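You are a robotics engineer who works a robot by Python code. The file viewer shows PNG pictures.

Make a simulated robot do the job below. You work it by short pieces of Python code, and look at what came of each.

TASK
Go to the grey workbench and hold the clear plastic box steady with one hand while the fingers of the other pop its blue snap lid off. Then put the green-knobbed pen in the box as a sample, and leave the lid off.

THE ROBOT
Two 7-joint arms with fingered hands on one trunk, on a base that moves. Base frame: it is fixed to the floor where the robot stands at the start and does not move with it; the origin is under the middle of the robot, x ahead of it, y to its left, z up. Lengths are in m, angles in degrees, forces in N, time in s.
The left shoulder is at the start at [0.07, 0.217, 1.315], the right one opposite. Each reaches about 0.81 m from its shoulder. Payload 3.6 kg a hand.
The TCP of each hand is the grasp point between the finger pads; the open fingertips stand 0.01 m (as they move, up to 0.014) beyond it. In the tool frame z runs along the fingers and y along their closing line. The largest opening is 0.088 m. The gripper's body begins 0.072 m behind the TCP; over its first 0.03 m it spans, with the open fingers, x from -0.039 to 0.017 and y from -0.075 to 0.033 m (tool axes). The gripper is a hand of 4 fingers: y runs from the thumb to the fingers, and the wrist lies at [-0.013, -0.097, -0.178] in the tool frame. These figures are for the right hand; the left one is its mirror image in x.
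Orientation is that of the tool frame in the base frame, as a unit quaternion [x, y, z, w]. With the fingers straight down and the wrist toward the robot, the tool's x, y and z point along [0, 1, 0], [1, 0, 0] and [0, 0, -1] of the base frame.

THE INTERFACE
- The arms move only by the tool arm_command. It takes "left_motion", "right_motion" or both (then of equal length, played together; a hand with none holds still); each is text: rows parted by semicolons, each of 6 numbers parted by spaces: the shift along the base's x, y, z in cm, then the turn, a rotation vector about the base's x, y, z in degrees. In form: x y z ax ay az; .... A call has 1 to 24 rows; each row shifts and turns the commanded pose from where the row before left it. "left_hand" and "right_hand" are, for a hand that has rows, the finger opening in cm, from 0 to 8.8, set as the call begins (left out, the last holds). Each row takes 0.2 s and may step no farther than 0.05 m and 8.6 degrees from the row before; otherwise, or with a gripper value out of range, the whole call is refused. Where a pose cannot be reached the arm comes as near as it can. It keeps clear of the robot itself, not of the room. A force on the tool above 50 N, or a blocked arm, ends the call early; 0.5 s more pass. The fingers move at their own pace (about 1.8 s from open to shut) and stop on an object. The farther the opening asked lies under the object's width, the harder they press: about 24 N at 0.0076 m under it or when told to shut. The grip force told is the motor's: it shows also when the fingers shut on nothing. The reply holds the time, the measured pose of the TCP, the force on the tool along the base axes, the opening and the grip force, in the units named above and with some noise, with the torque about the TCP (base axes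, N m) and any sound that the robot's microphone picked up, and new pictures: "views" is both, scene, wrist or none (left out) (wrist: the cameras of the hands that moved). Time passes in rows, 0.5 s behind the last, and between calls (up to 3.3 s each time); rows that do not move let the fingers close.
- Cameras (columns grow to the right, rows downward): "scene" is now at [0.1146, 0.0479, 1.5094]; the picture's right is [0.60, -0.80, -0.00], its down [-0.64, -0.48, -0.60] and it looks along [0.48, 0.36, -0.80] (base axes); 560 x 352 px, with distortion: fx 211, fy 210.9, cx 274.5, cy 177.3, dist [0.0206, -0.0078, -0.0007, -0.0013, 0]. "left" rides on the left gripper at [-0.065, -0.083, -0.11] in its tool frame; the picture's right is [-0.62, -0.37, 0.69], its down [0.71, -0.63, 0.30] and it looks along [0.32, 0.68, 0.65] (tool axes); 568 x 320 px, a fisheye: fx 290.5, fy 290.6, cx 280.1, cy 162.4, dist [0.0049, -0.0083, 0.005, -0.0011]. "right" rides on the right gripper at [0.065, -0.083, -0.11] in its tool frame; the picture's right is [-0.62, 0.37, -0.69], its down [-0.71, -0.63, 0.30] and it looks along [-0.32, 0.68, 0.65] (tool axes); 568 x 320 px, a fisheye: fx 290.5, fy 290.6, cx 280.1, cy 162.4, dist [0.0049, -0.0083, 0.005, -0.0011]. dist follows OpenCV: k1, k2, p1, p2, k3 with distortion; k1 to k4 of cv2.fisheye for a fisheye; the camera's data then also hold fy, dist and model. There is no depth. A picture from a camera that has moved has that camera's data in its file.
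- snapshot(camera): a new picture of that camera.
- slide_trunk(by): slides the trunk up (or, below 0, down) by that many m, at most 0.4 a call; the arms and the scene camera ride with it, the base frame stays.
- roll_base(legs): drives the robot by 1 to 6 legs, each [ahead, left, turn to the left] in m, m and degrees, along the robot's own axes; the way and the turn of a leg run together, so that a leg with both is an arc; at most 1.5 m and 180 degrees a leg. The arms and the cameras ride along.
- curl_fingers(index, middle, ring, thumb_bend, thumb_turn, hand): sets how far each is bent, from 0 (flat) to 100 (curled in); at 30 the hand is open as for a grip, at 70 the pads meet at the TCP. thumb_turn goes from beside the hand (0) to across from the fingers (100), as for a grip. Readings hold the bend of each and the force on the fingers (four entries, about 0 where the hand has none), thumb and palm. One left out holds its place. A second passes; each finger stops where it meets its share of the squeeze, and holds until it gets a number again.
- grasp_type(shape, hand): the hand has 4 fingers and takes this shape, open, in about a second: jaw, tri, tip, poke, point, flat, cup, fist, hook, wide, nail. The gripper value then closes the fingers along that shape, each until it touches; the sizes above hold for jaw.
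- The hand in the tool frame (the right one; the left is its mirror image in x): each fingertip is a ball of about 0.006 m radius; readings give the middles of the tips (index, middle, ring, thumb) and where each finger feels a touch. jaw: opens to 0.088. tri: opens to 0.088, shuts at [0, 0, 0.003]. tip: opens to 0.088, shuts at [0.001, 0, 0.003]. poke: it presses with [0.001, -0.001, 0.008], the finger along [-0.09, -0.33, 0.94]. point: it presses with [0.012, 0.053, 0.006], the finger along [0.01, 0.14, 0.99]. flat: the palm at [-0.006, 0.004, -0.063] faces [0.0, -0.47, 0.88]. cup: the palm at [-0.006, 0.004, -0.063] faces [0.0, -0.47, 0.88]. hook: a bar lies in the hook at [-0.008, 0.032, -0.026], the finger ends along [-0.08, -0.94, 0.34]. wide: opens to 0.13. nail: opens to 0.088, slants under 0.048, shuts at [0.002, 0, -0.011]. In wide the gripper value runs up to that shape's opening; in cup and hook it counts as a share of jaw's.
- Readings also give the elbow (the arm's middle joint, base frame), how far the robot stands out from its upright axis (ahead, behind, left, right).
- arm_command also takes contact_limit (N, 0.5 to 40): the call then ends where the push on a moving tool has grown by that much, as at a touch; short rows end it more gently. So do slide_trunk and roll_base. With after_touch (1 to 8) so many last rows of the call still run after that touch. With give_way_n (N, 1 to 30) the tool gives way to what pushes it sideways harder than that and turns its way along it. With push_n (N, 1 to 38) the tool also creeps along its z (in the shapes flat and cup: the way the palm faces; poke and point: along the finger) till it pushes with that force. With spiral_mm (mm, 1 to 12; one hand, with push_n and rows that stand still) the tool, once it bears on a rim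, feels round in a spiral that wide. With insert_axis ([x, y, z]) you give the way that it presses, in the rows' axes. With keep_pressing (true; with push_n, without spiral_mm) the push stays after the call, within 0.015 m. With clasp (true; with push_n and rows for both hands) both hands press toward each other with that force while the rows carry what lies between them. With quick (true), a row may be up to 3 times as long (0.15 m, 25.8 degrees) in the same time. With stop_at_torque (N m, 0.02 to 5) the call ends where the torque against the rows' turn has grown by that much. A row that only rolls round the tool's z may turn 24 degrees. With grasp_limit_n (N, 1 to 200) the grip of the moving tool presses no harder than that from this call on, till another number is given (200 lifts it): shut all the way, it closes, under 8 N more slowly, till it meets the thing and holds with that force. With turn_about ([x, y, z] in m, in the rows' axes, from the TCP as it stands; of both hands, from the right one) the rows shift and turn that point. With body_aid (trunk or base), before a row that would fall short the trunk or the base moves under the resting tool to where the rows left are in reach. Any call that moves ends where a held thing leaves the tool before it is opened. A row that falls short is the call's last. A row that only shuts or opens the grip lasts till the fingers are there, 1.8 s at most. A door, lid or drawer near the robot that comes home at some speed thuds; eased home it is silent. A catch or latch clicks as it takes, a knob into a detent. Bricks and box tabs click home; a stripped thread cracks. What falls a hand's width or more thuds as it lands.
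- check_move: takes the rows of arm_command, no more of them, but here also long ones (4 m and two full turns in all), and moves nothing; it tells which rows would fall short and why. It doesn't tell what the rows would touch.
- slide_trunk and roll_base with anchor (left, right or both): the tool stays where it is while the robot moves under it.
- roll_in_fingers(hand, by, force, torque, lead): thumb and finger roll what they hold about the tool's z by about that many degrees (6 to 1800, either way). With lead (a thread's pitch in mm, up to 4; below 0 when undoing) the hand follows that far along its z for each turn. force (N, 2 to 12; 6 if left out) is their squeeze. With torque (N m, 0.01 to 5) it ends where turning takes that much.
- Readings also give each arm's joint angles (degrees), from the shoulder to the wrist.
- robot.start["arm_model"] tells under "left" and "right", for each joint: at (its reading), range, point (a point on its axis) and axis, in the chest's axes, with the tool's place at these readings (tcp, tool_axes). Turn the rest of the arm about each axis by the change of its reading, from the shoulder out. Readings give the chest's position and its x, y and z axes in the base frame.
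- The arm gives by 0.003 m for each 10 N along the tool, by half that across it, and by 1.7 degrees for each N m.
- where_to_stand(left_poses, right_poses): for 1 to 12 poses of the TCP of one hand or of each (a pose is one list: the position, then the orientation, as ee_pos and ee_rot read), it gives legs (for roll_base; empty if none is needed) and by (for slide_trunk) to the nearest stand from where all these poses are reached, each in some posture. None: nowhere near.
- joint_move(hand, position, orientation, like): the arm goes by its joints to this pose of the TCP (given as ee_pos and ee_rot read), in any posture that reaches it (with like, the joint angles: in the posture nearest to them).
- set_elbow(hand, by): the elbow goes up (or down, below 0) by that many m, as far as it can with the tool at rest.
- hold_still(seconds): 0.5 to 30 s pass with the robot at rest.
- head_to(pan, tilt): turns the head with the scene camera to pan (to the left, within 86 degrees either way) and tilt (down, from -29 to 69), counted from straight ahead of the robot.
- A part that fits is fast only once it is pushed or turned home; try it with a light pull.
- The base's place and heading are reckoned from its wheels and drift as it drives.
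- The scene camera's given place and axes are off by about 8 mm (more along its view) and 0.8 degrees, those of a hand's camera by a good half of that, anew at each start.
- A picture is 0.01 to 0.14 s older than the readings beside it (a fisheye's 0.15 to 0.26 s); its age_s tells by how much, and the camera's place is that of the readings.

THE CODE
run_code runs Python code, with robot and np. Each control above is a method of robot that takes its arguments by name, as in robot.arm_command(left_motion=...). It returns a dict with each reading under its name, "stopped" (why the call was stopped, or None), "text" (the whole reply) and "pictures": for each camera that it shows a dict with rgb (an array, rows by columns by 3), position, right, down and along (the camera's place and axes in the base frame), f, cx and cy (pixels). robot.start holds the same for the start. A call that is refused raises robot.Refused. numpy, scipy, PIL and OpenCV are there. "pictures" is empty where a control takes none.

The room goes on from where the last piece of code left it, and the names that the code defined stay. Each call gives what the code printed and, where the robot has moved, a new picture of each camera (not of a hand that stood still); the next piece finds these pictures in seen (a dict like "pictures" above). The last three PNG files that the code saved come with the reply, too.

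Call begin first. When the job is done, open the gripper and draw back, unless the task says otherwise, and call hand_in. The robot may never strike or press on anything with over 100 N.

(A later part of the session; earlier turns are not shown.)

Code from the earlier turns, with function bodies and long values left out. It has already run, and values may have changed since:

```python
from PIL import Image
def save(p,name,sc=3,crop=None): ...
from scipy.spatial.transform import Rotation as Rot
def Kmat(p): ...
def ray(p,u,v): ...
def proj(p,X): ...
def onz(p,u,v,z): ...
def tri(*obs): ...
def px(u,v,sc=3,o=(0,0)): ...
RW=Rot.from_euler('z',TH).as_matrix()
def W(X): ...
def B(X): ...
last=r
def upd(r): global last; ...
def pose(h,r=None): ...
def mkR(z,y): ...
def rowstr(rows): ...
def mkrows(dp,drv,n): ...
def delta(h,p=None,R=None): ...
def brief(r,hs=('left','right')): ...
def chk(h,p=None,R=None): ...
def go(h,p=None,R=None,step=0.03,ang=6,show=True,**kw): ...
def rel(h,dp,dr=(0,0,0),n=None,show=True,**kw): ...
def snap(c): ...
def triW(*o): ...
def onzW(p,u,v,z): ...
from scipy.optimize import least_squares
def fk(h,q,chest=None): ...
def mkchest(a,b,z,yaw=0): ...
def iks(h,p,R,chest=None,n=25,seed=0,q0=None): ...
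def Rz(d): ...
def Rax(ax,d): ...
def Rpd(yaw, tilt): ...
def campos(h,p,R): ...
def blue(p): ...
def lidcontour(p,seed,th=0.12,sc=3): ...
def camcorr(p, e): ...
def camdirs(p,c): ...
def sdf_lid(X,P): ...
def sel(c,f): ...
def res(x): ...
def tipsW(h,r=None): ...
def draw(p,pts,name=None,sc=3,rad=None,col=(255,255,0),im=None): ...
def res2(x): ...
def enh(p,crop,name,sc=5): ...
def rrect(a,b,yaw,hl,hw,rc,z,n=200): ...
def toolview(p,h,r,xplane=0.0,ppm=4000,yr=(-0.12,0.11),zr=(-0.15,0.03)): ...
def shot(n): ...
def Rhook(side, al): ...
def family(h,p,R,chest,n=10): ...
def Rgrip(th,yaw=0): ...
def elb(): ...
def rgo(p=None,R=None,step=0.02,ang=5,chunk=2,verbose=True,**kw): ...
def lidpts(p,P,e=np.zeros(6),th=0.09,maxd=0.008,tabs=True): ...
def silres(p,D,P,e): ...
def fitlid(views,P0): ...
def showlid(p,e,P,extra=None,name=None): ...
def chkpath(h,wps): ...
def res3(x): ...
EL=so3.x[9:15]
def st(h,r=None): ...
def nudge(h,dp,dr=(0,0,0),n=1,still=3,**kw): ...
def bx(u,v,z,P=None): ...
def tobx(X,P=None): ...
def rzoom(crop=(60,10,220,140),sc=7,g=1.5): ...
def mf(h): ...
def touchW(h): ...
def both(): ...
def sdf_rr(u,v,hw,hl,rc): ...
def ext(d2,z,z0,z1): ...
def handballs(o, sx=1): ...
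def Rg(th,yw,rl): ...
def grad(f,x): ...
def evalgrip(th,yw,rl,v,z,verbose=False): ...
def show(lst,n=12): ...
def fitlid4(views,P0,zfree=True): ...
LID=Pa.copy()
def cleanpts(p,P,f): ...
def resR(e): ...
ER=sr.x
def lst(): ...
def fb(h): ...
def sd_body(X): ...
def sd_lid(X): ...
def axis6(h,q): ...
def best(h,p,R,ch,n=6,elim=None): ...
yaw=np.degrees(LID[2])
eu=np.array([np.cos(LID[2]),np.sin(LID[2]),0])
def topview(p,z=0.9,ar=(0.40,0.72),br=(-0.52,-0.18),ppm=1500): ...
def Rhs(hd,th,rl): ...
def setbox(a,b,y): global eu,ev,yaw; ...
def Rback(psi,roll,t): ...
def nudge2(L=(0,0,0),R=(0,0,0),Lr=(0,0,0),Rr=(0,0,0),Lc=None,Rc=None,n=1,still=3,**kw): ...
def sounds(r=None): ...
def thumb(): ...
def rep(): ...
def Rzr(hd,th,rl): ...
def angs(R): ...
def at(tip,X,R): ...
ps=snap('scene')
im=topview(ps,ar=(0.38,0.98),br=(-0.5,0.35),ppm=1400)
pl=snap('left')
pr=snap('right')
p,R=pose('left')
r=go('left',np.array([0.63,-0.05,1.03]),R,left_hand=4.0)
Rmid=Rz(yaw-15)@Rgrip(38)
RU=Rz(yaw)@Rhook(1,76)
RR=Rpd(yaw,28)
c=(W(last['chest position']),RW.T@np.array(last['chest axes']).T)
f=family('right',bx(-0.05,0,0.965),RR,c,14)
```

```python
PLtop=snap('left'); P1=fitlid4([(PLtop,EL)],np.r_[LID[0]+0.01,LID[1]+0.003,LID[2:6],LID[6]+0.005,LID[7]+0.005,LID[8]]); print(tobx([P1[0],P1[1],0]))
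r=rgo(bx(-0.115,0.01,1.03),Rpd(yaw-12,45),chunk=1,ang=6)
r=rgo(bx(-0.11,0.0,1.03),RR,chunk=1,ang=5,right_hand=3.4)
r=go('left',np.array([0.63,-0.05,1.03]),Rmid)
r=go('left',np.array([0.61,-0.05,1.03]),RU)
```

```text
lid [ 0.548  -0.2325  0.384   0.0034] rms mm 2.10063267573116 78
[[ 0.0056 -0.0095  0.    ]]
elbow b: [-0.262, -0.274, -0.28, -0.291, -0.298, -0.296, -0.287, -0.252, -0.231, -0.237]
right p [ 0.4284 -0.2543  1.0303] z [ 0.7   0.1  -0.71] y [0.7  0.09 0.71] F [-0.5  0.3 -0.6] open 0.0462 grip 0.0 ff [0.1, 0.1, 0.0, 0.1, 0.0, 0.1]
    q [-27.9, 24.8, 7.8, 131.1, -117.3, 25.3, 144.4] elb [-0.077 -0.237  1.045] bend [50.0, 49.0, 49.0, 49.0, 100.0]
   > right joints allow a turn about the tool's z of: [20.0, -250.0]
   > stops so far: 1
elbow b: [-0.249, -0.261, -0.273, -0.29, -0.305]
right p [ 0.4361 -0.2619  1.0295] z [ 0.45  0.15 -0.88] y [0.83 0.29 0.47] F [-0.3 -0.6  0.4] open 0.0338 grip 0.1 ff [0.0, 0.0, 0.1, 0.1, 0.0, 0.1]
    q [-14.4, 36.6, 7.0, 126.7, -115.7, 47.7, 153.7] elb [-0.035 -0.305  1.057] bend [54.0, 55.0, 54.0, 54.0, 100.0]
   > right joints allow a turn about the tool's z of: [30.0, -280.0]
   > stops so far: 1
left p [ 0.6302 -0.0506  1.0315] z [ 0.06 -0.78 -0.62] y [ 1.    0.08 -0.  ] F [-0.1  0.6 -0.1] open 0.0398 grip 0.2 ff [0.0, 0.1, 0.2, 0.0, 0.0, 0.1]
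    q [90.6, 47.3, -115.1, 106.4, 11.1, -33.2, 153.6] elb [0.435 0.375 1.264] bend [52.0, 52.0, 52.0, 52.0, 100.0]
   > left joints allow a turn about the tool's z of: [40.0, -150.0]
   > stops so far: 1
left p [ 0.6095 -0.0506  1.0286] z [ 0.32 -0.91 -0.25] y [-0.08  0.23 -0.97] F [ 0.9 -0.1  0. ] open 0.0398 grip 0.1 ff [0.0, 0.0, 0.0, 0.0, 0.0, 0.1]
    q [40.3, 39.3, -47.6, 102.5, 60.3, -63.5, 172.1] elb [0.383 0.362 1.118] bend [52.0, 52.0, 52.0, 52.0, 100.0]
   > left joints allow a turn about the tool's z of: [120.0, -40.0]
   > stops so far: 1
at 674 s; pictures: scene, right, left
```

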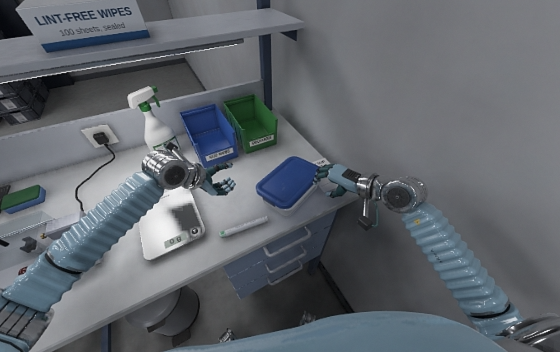

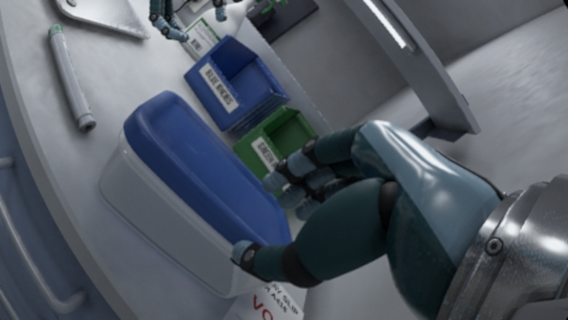

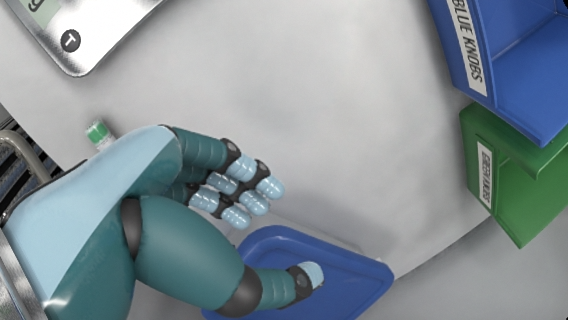

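```python
RP=Rz(10)@Rhook(1,76)
chkpath('left',[(bx(0.092,0.15,0.962),RU),(bx(0.092,0.085,0.962),RU),(bx(0.092,0.085,1.02),RU),(np.array([0.72,-0.03,1.02]),RP),(np.array([0.72,-0.03,0.95]),RP),(np.array([0.715,0.01,0.95]),RP)])
q0=np.array(last['left_joint angles']); q1=q0.copy(); q1[4]-=180; q1[5]*=-1; q1[6]-=180
print(q1, fk('left',q1)[0], fk('left',q0)[0])
for t in np.linspace(0,1,9):
    P,Rk,pts=fk('left',q0*(1-t)+q1*t); print(round(t,2),P.round(3),campos('left',P,Rk).round(3))
```

```text
every row is in reach
left fingertips at the last pose, as now bent (base frame): [[0.597, 0.401, 0.924], [0.587, 0.391, 0.924], [0.575, 0.384, 0.925], [0.601, 0.389, 0.976]]
[  40.3   39.3  -47.6  102.5 -119.7   63.5   -7.9] [ 0.6097 -0.0494  1.0281] [ 0.6097 -0.0493  1.028 ]
0.0 [ 0.61  -0.049  1.028] [0.643 0.054 1.135]
0.12 [ 0.66  -0.06   1.079] [0.632 0.033 1.197]
0.25 [ 0.672 -0.071  1.133] [0.582 0.009 1.226]
0.38 [ 0.657 -0.085  1.168] [ 0.53  -0.009  1.203]
0.5 [ 0.629 -0.099  1.178] [ 0.511 -0.008  1.146]
0.62 [ 0.603 -0.109  1.161] [0.537 0.011 1.095]
0.75 [ 0.588 -0.108  1.124] [0.585 0.038 1.081]
0.88 [ 0.589 -0.09   1.075] [0.626 0.055 1.104]
1.0 [ 0.61  -0.049  1.028] [0.643 0.053 1.136]
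at 674 s; pictures: scene
```

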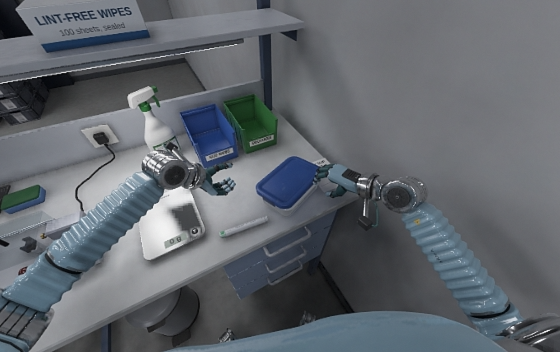

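```python
r=upd(robot.joint_move(hand='left',position=list(last['left_ee_pos']),orientation=list(last['left_ee_rot']),like=[float(x) for x in q1])); brief(r,('left',))
r=upd(robot.hold_still(seconds=0.5))
PL0=np.array([0,0,0,0.1055,0.0697,0.0295,-0.010,0.0045,0.002])   # lid in own frame, z=0 at the panel's underside
def lidT(x): return np.array(x[:3]),(Rz(np.degrees(x[3]))@Rot.from_rotvec([x[4],x[5],0]).as_matrix())
def raysW(p,e,D):
    q=camcorr(p,e); M=RW.T@np.stack([q['right'],q['down'],q['along']],1); return W(q['position']),D@M.T
TS=np.arange(0.05,0.9,0.001)
def res6(o,D,x,full=False):
    c,Rk=lidT(x); X=(o-c)@Rk+(D@Rk)[:,None,:]*TS[None,:,None]; sd=sdf_lid(X,PL0); k=sd.argmin(1)
    return (sd.min(1),X[np.arange(len(k)),k]) if full else sd.min(1)
def fit6(views,x0,w=(0.03,0.03,0.01,0.3,0.1,0.1)):
    x=np.array(x0,float); obs=[]
    for p,e in views:
        q=camcorr(p,e); c,Rk=lidT(x); best=None
        for off in [(0,0),(0.04,0.06),(-0.04,0.06),(0.04,-0.06),(-0.04,-0.06),(0.05,0.09)]:
            uv=(proj(q,B(c+Rk@[off[0],off[1],0.003]))[0]+.5)*3-.5
            if 5<uv[0]<p['rgb'].shape[1]*3-5 and 5<uv[1]<p['rgb'].shape[0]*3-5 and blue(p)[int(uv[1]/3),int(uv[0]/3)]>0.1: best=uv; break
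        cc=lidcontour(p,(int(best[0]),int(best[1])),th=0.09)[::8]
        cc=cc[(cc[:,0]>4)&(cc[:,0]<p['rgb'].shape[1]*3-5)&(cc[:,1]>4)&(cc[:,1]<p['rgb'].shape[0]*3-5)]
        obs.append(raysW(p,e,camdirs(p,cc)))
    for md in (0.012,0.006,0.003):
        ob=[]
        for o,D in obs:
            s,Xc=res6(o,D,x,True); ok=(np.abs(s)<md)&~((np.abs(Xc[:,0])<0.036)&(Xc[:,2]<-0.004)); ob.append((o,D[ok]))
        f=lambda y:np.concatenate([res6(o,D,y)/0.0008 for o,D in ob]+[(y-x0)/np.array(w)])
        so=least_squares(f,x,x_scale=[.01,.01,.01,.1,.1,.1],loss='cauchy'); x=so.x
    print('lid6',x[:3].round(4),'yaw,rollU,pitchV',np.degrees(x[3:]).round(1),'rms',round(0.8*np.sqrt(np.mean(so.fun**2)),2),[len(D) for o,D in ob]); return x
def show6(p,e,x,name=None,extra=None):
    c,Rk=lidT(x); q=camcorr(p,e)
    im=draw(q,rrect(0,0,0,*PL0[3:6],-0.010)@Rk.T+c); im=draw(q,rrect(0,0,0,PL0[3]-0.002,PL0[4]-0.002,PL0[5],0.0045)@Rk.T+c,im=im,col=(255,0,0))
    im=draw(q,rrect(*LID[:3],0.0995,0.0635,0.025,0.9635),im=im,col=(0,255,255)); im=draw(q,rrect(*LID[:3],0.091,0.0555,0.02,0.901),im=im,col=(0,255,0))
    if extra is not None: im=draw(q,extra,im=im,rad=0.006,col=(0,255,0))
    if name: Image.fromarray(im).save(name)
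pl=snap('left'); pr=snap('right')
x0=np.r_[bx(0.012,0,0.969),LID[2],0,0.09]
X6=fit6([(PLtop,EL),(pl,EL),(pr,ER)],x0); print(tobx(X6[:3]))
X6b=fit6([(PLtop,EL),(pl,EL)],x0); print(tobx(X6b[:3]))
show6(PLtop,EL,X6,'l.png'); show6(pr,ER,X6,'r.png'); show6(pl,EL,X6,'s.png')
```

```text
left p [ 0.6092 -0.0502  1.0292] z [ 0.32 -0.91 -0.24] y [-0.08  0.23 -0.97] F [0.2 0.3 0.1] open 0.0398 grip 0.1 ff [0.0, 0.0, 0.0, 0.0, 0.0, 0.1]
    q [40.4, 39.3, -47.8, 102.2, -119.5, 63.1, -8.1] elb [0.386 0.36  1.118] bend [52.0, 52.0, 52.0, 52.0, 100.0]
   > stops so far: 1
lid6 [ 0.5499 -0.2243  0.9682] yaw,rollU,pitchV [21.7 -1.   4.9] rms 1.2 [130, 83, 145]
[[ 0.0102 -0.0024  0.9682]]
lid6 [ 0.5517 -0.2229  0.9703] yaw,rollU,pitchV [21.1  0.1  6.8] rms 0.7 [136, 83]
[[ 0.0122 -0.0017  0.9703]]
at 679 s; pictures: scene, l.png, r.png, s.png
```

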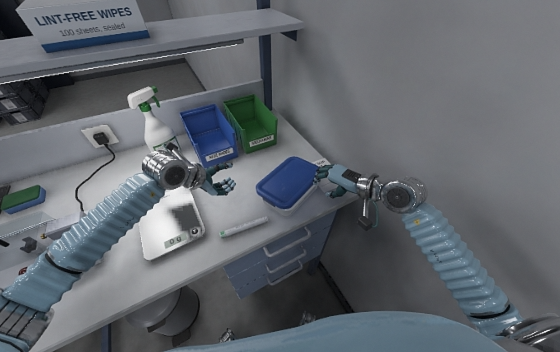

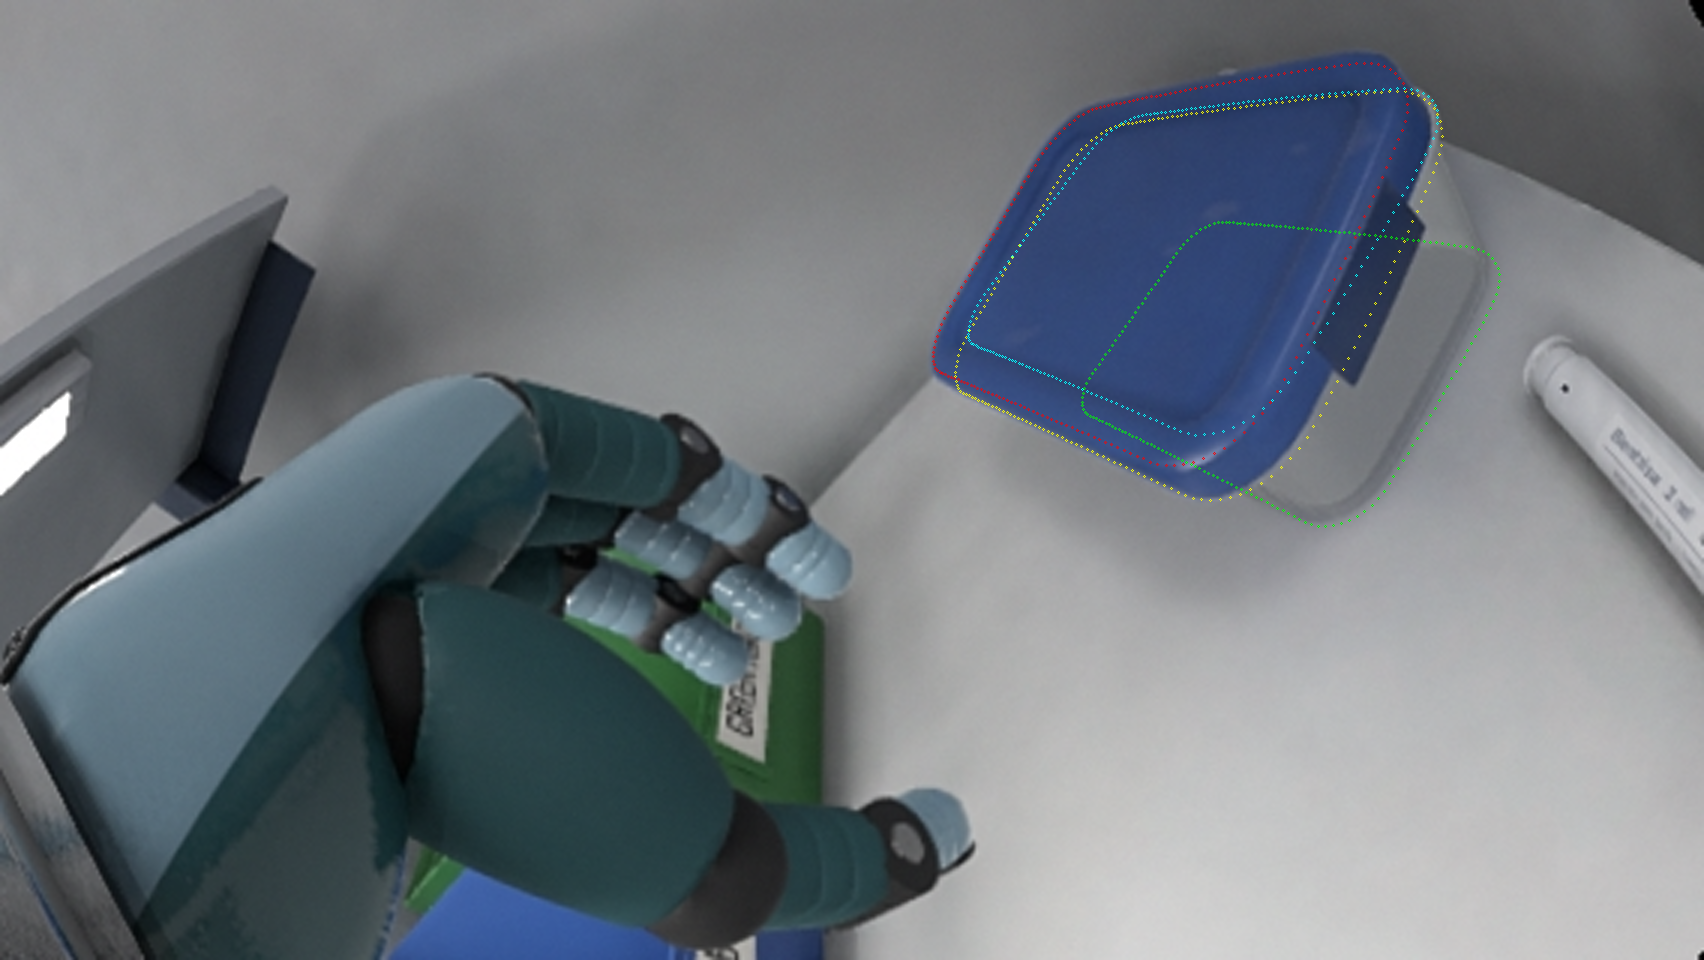

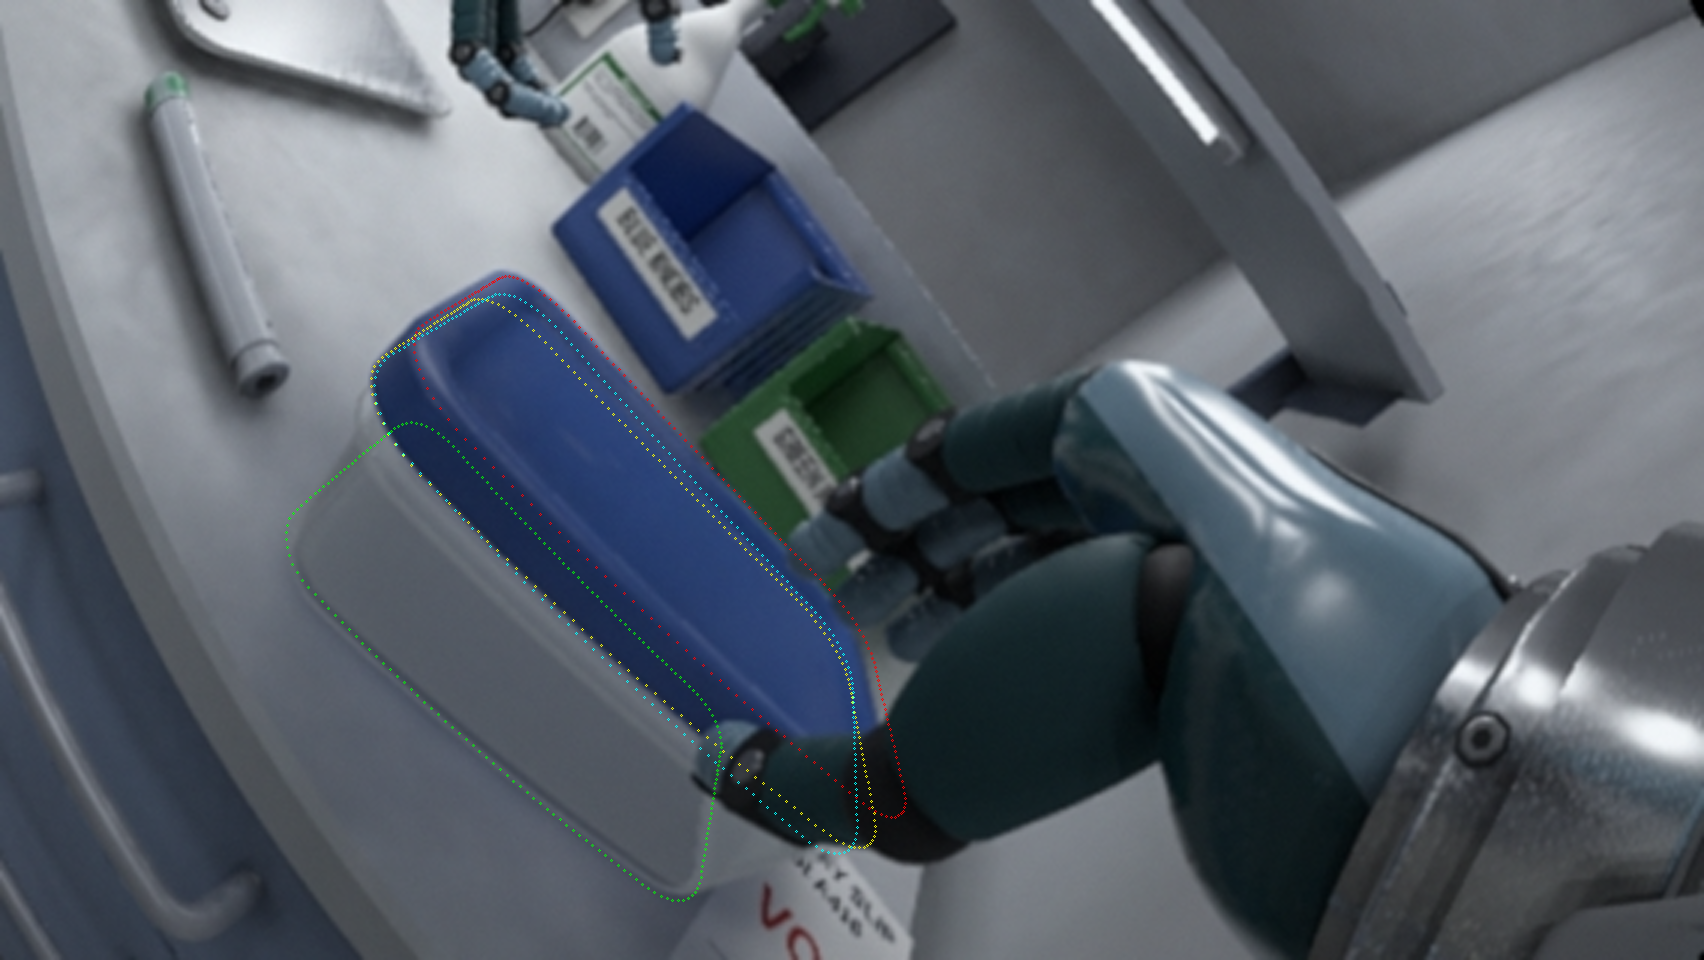

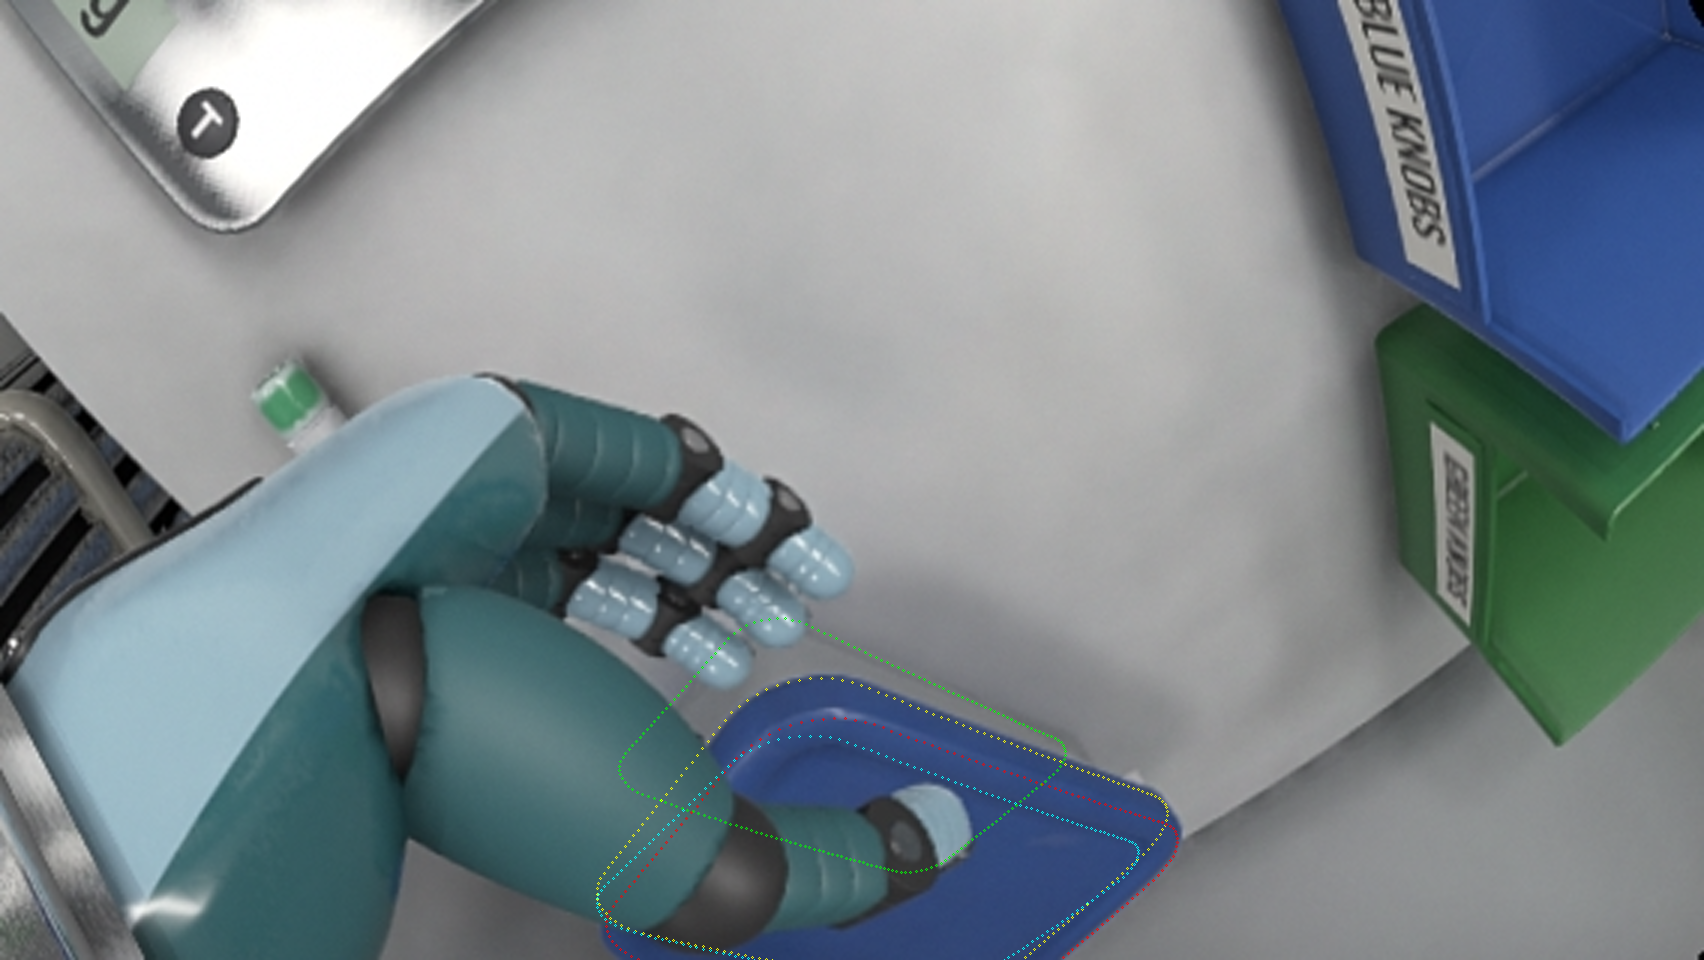

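```python
setbox(0.540,-0.2265,np.radians(21.0))
r=upd(robot.grasp_type(shape='tri',hand='left')); r=upd(robot.hold_still(seconds=1)); print('tri',r['left_fingertips'],r['left_bend'])
RR=Rpd(yaw,28); TR=np.array(last['right_fingertips']); print(TR)
p1=at(TR[1],bx(-0.075,0.0,0.974),RR); print(tobx(p1+TR@RR.T))
r=upd(robot.set_elbow(hand='right',by=-0.025)); print(elb(),r['right_joint angles'])
r=rgo(p1+[0,0,0.025],RR,step=0.015)
r=rgo(p1,RR,step=0.01,contact_limit=3)
print(tobx(tipsW('right')))
if not r['stopped']:
    for i in range(4):
        r=nudge('right',0.0103*eu,n=4,still=2); print(tobx(tipsW('right'))[1],fb('right'),elb().round(3))
        if abs(fb('right')[0])>1.5 or sounds(): break
pl=snap('left'); pr=snap('right')
X6=fit6([(pl,EL),(pr,ER)],np.r_[bx(0.042,0,0.968),LID[2],0,0.14]); print(tobx(X6[:3]))
show6(pl,EL,X6,'l.png'); show6(pr,ER,X6,'r.png',tipsW('right')); save(snap('scene'),'s.png',9,crop=(225,130,365,245))
```

```text
tri [[-0.0068, 0.0465, 0.003], [0.0073, 0.0498, 0.0032], [0.0207, -0.0056, -0.0466], [-0.0003, -0.0498, 0.0016]] [32.0, 30.0, 95.0, 30.0, 97.0]
[[ 0.0053  0.0227  0.0041]
 [-0.0089  0.0216  0.0024]
 [-0.0228  0.0236  0.0007]
 [ 0.0001 -0.0232  0.002 ]]
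[[-0.0732  0.0142  0.973 ]
 [-0.075   0.      0.974 ]
 [-0.074  -0.0139  0.9764]
 [-0.1147  0.009   0.9533]]
[-0.0189 -0.2663  1.0321] [-12.6, 26.6, 9.5, 126.7, -118.7, 55.6, 148.7]
elbow b: [-0.261, -0.258]
right p [ 0.4478 -0.2516  0.991 ] z [ 0.44  0.17 -0.88] y [0.82 0.32 0.48] F [-0.4  0.1  0.8] open 0.0338 grip 0.1 ff [0.0, 0.1, 0.0, 0.0, 0.1, 0.1]
    q [-11.8, 25.2, 5.4, 120.5, -116.7, 52.1, 142.1] elb [-0.014 -0.258  1.026] bend [54.0, 55.0, 54.0, 54.0, 100.0]
   > right joints allow a turn about the tool's z of: [30.0, -270.0]
   > stops so far: 1
elbow b: [-0.257, -0.252]
right p [ 0.4473 -0.2507  0.9679] z [ 0.43  0.17 -0.89] y [0.83 0.32 0.46] F [ 1.  -0.8  0.1] open 0.0338 grip 0.1 ff [0.0, 0.0, 0.1, 0.1, 0.0, 0.1]
    q [-12.5, 24.5, 4.2, 117.6, -116.3, 50.1, 138.8] elb [-0.017 -0.252  1.025] bend [54.0, 55.0, 54.0, 54.0, 100.0]
   > right joints allow a turn about the tool's z of: [30.0, -270.0]
   > stops so far: 1
[[-0.0732  0.016   0.9748]
 [-0.075   0.0018  0.9758]
 [-0.0739 -0.0121  0.9782]
 [-0.1148  0.0107  0.9553]]
right [ 0.4576 -0.2477  0.9681] F [0.1 0.5 0.2] ff [0.0, 0.0, 0.1, 0.1, 0.1, 0.1] bend [54.0, 55.0, 54.0, 54.0, 100.0] [] 
[-0.0642  0.001   0.976 ] [0.1 0.5 0.2] [-0.008 -0.256  1.021]
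right [ 0.4667 -0.2424  0.9675] F [-0.1  0.6 -0.4] ff [0.0, 0.0, 0.1, 0.0, 0.0, 0.1] bend [54.0, 54.0, 54.0, 53.0, 100.0] [] 
[-0.0511  0.0021  0.9748] [-0.4  0.   0.2] [ 0.002 -0.255  1.02 ]
right [ 0.476  -0.24    0.9667] F [-0.4 -0.2  0.9] ff [0.0, 0.6, 0.0, 0.1, 0.0, 0.0] bend [54.0, 54.0, 54.0, 53.0, 100.0] [] 
[-0.0415  0.0016  0.9737] [-0.5 -0.   1.2] [ 0.01  -0.251  1.02 ]
right [ 0.486  -0.2353  0.9686] F [-1.   0.1  1.2] ff [0.0, 0.6, 0.1, 0.0, 0.1, 0.0] bend [54.0, 54.0, 54.0, 53.0, 100.0] [] 
[-0.0314  0.0028  0.976 ] [-0.7  0.1  0.4] [ 0.019 -0.252  1.017]
lid6 [ 0.5837 -0.2103  0.9652] yaw,rollU,pitchV [21.3 -0.7  7.2] rms 0.81 [90, 100]
[[ 0.0467 -0.0005  0.9652]]
at 692 s; pictures: scene, right, left, l.png, r.png, s.png
```

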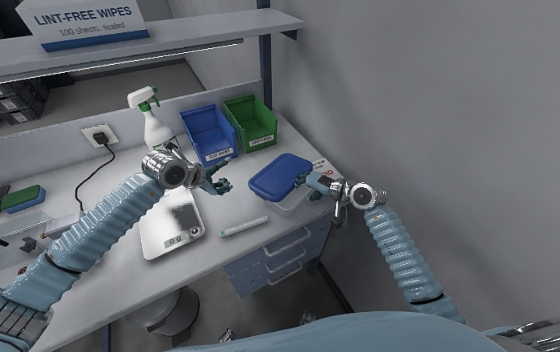

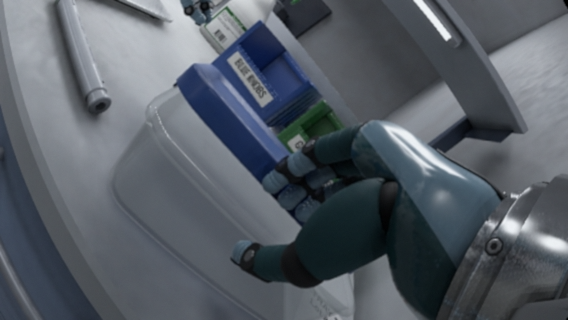

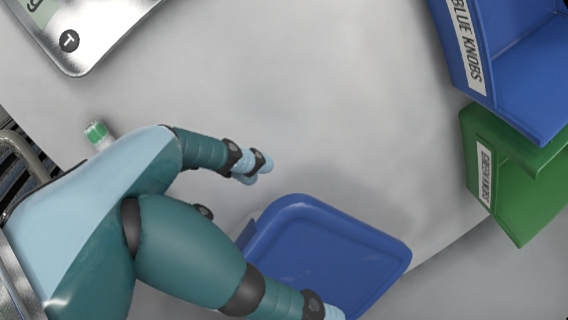

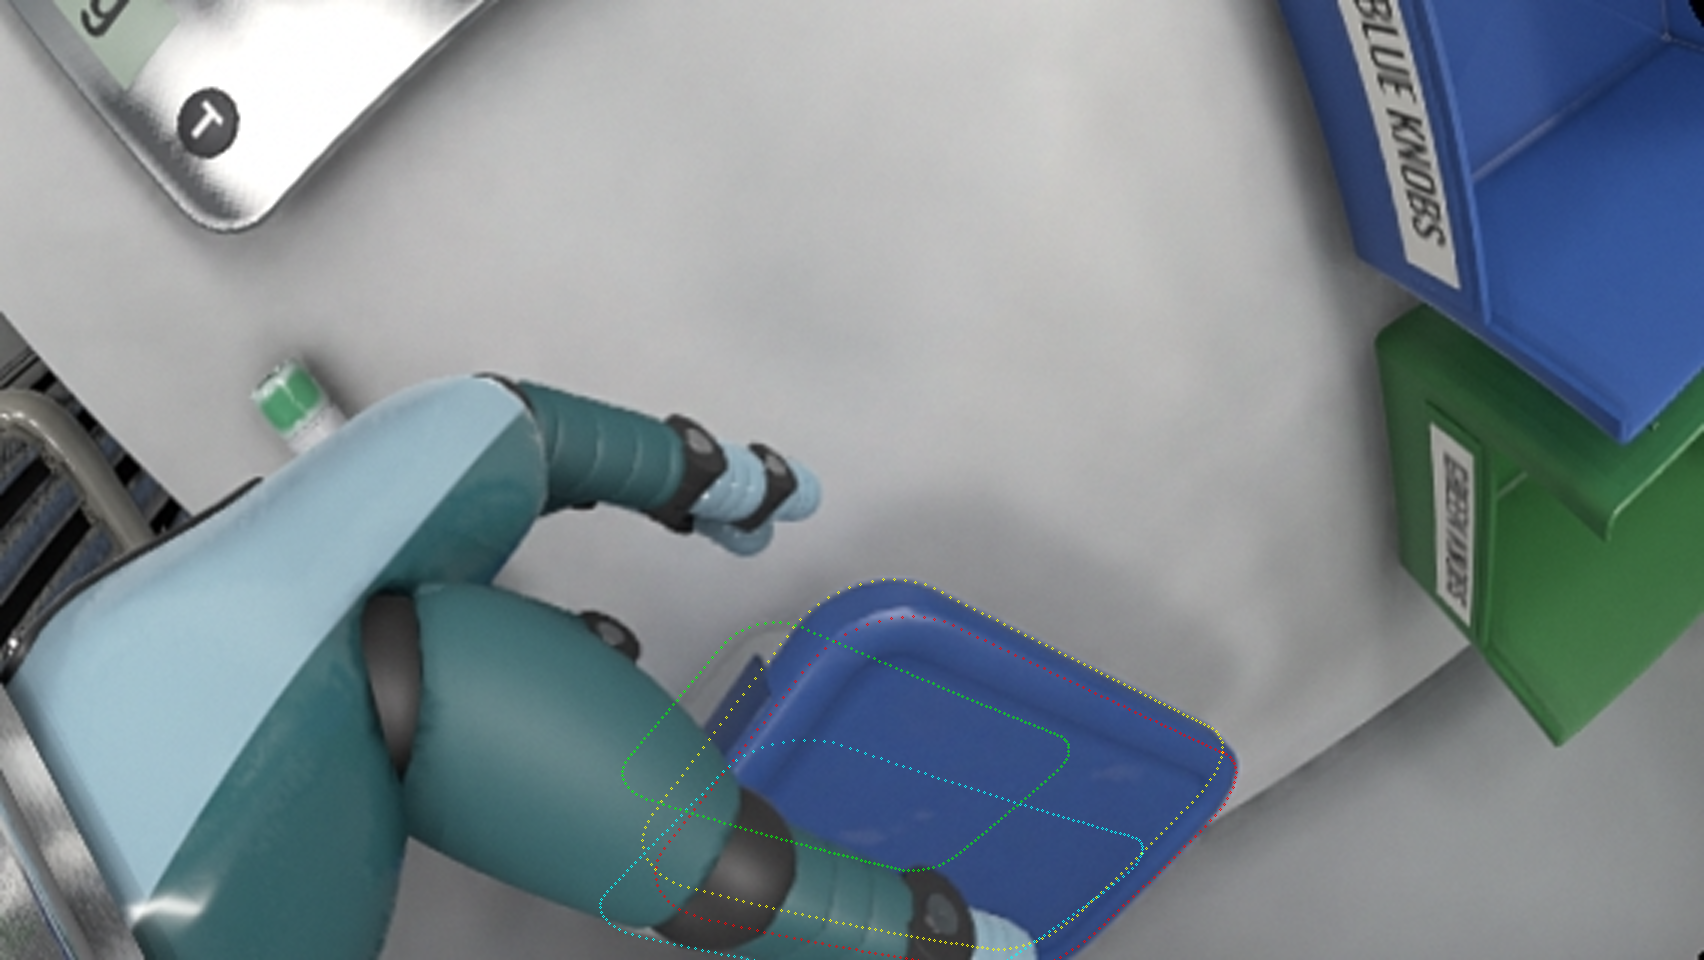

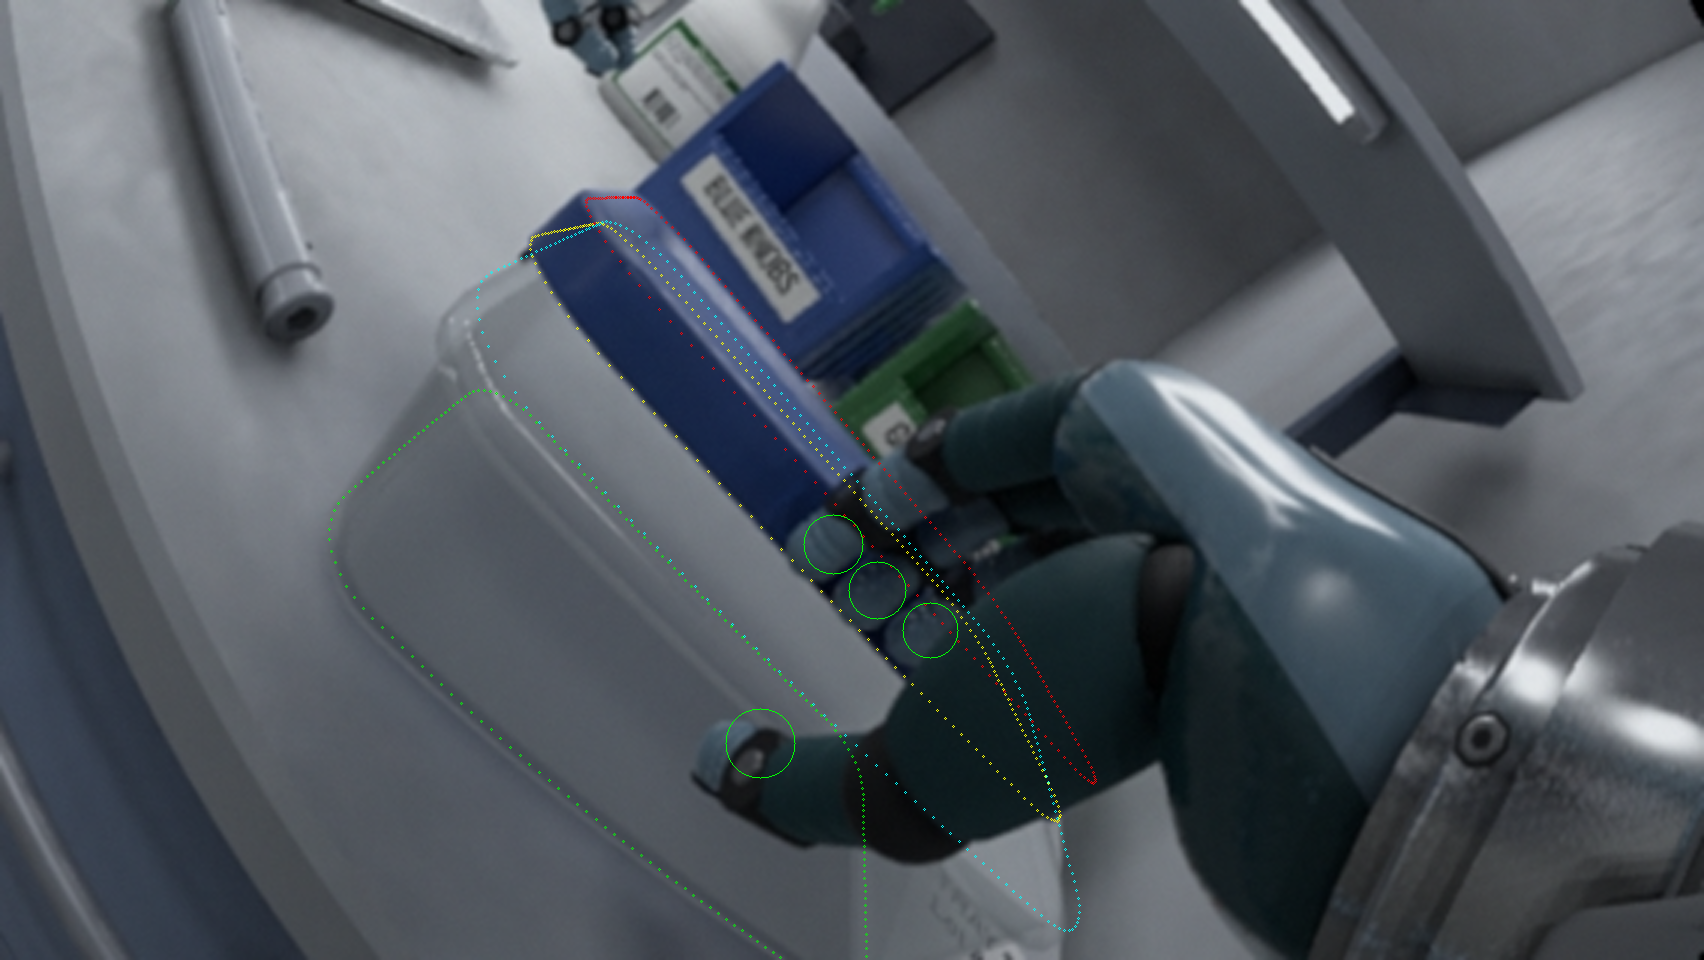

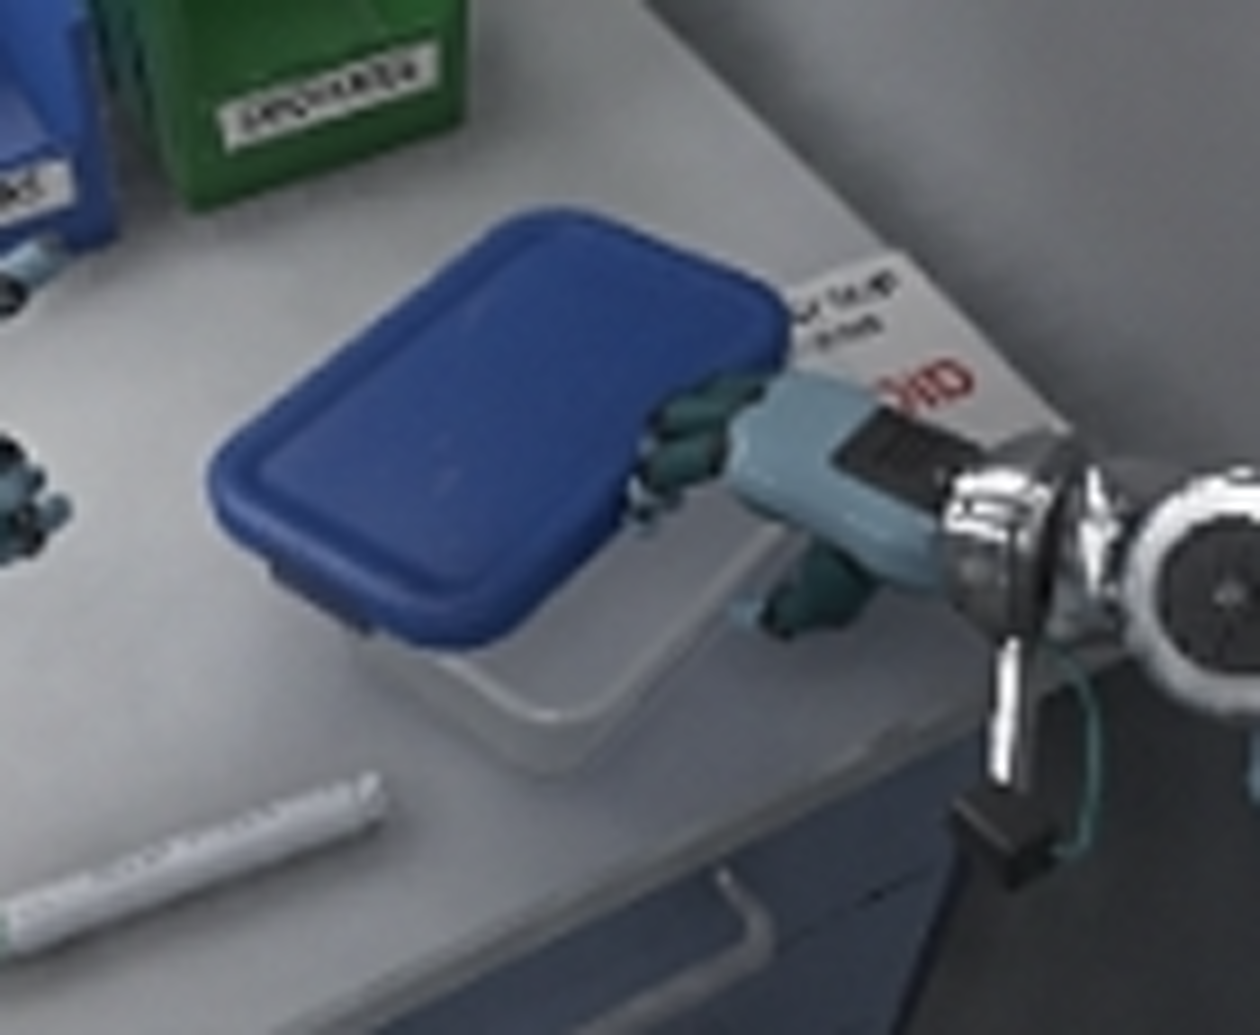

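```python
r=nudge('right',-0.012*eu+[0,0,0.010],n=3,still=1)
R15=Rpd(yaw,16)
r=rgo(bx(-0.064,0.005,0.982),R15,chunk=1,ang=4,step=0.01,right_hand=1.8)
r=upd(robot.hold_still(seconds=0.5)); print(tobx(tipsW('right')))
r=upd(robot.arm_command(left_motion='0 0 0 0 0 0;0 0 0 0 0 0;0 0 0 0 0 0;0 0 0 0 0 0;0 0 0 0 0 0',left_hand=4.0)); print(r['left_fingertips'])
pl=snap('left'); pr=snap('right')
Image.fromarray(np.hstack([toolview(camcorr(pl,EL),'left',last,xplane=x,ppm=5000,yr=(-0.06,0.07),zr=(-0.09,0.02)) for x in (-0.006,0.008,0.022)])).save('l.png')
show6(pr,ER,X6,'r.png',tipsW('right'))
```

```text
right [ 0.4747 -0.2403  0.9791] F [0.5 0.2 0.9] ff [0.0, 0.1, 0.0, 0.1, 0.0, 0.0] bend [54.0, 54.0, 54.0, 53.0, 100.0] [] 
elbow b: [-0.266, -0.267, -0.272]
right p [ 0.4773 -0.2465  0.9798] z [ 0.26  0.1  -0.96] y [0.9  0.34 0.28] F [ 0.4 -0.5 -0.5] open 0.0176 grip 0.1 ff [0.1, 0.1, 0.0, 0.0, 0.0, 0.1]
    q [1.5, 25.2, -3.7, 114.7, -131.0, 63.5, 154.5] elb [ 0.045 -0.272  1.023] bend [62.0, 62.0, 62.0, 62.0, 100.0]
   > right joints allow a turn about the tool's z of: [20.0, -360.0]
   > stops so far: 1
[[-0.0491  0.0099  0.9812]
 [-0.0496 -0.0054  0.9807]
 [-0.0494 -0.0202  0.9835]
 [-0.0792  0.0037  0.9723]]
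[[-0.0069, 0.0262, 0.0028], [0.0069, 0.0253, 0.0027], [0.0207, -0.0056, -0.0466], [-0.0004, -0.0257, 0.0026]]
at 698 s; pictures: scene, right, left, l.png, r.png
```

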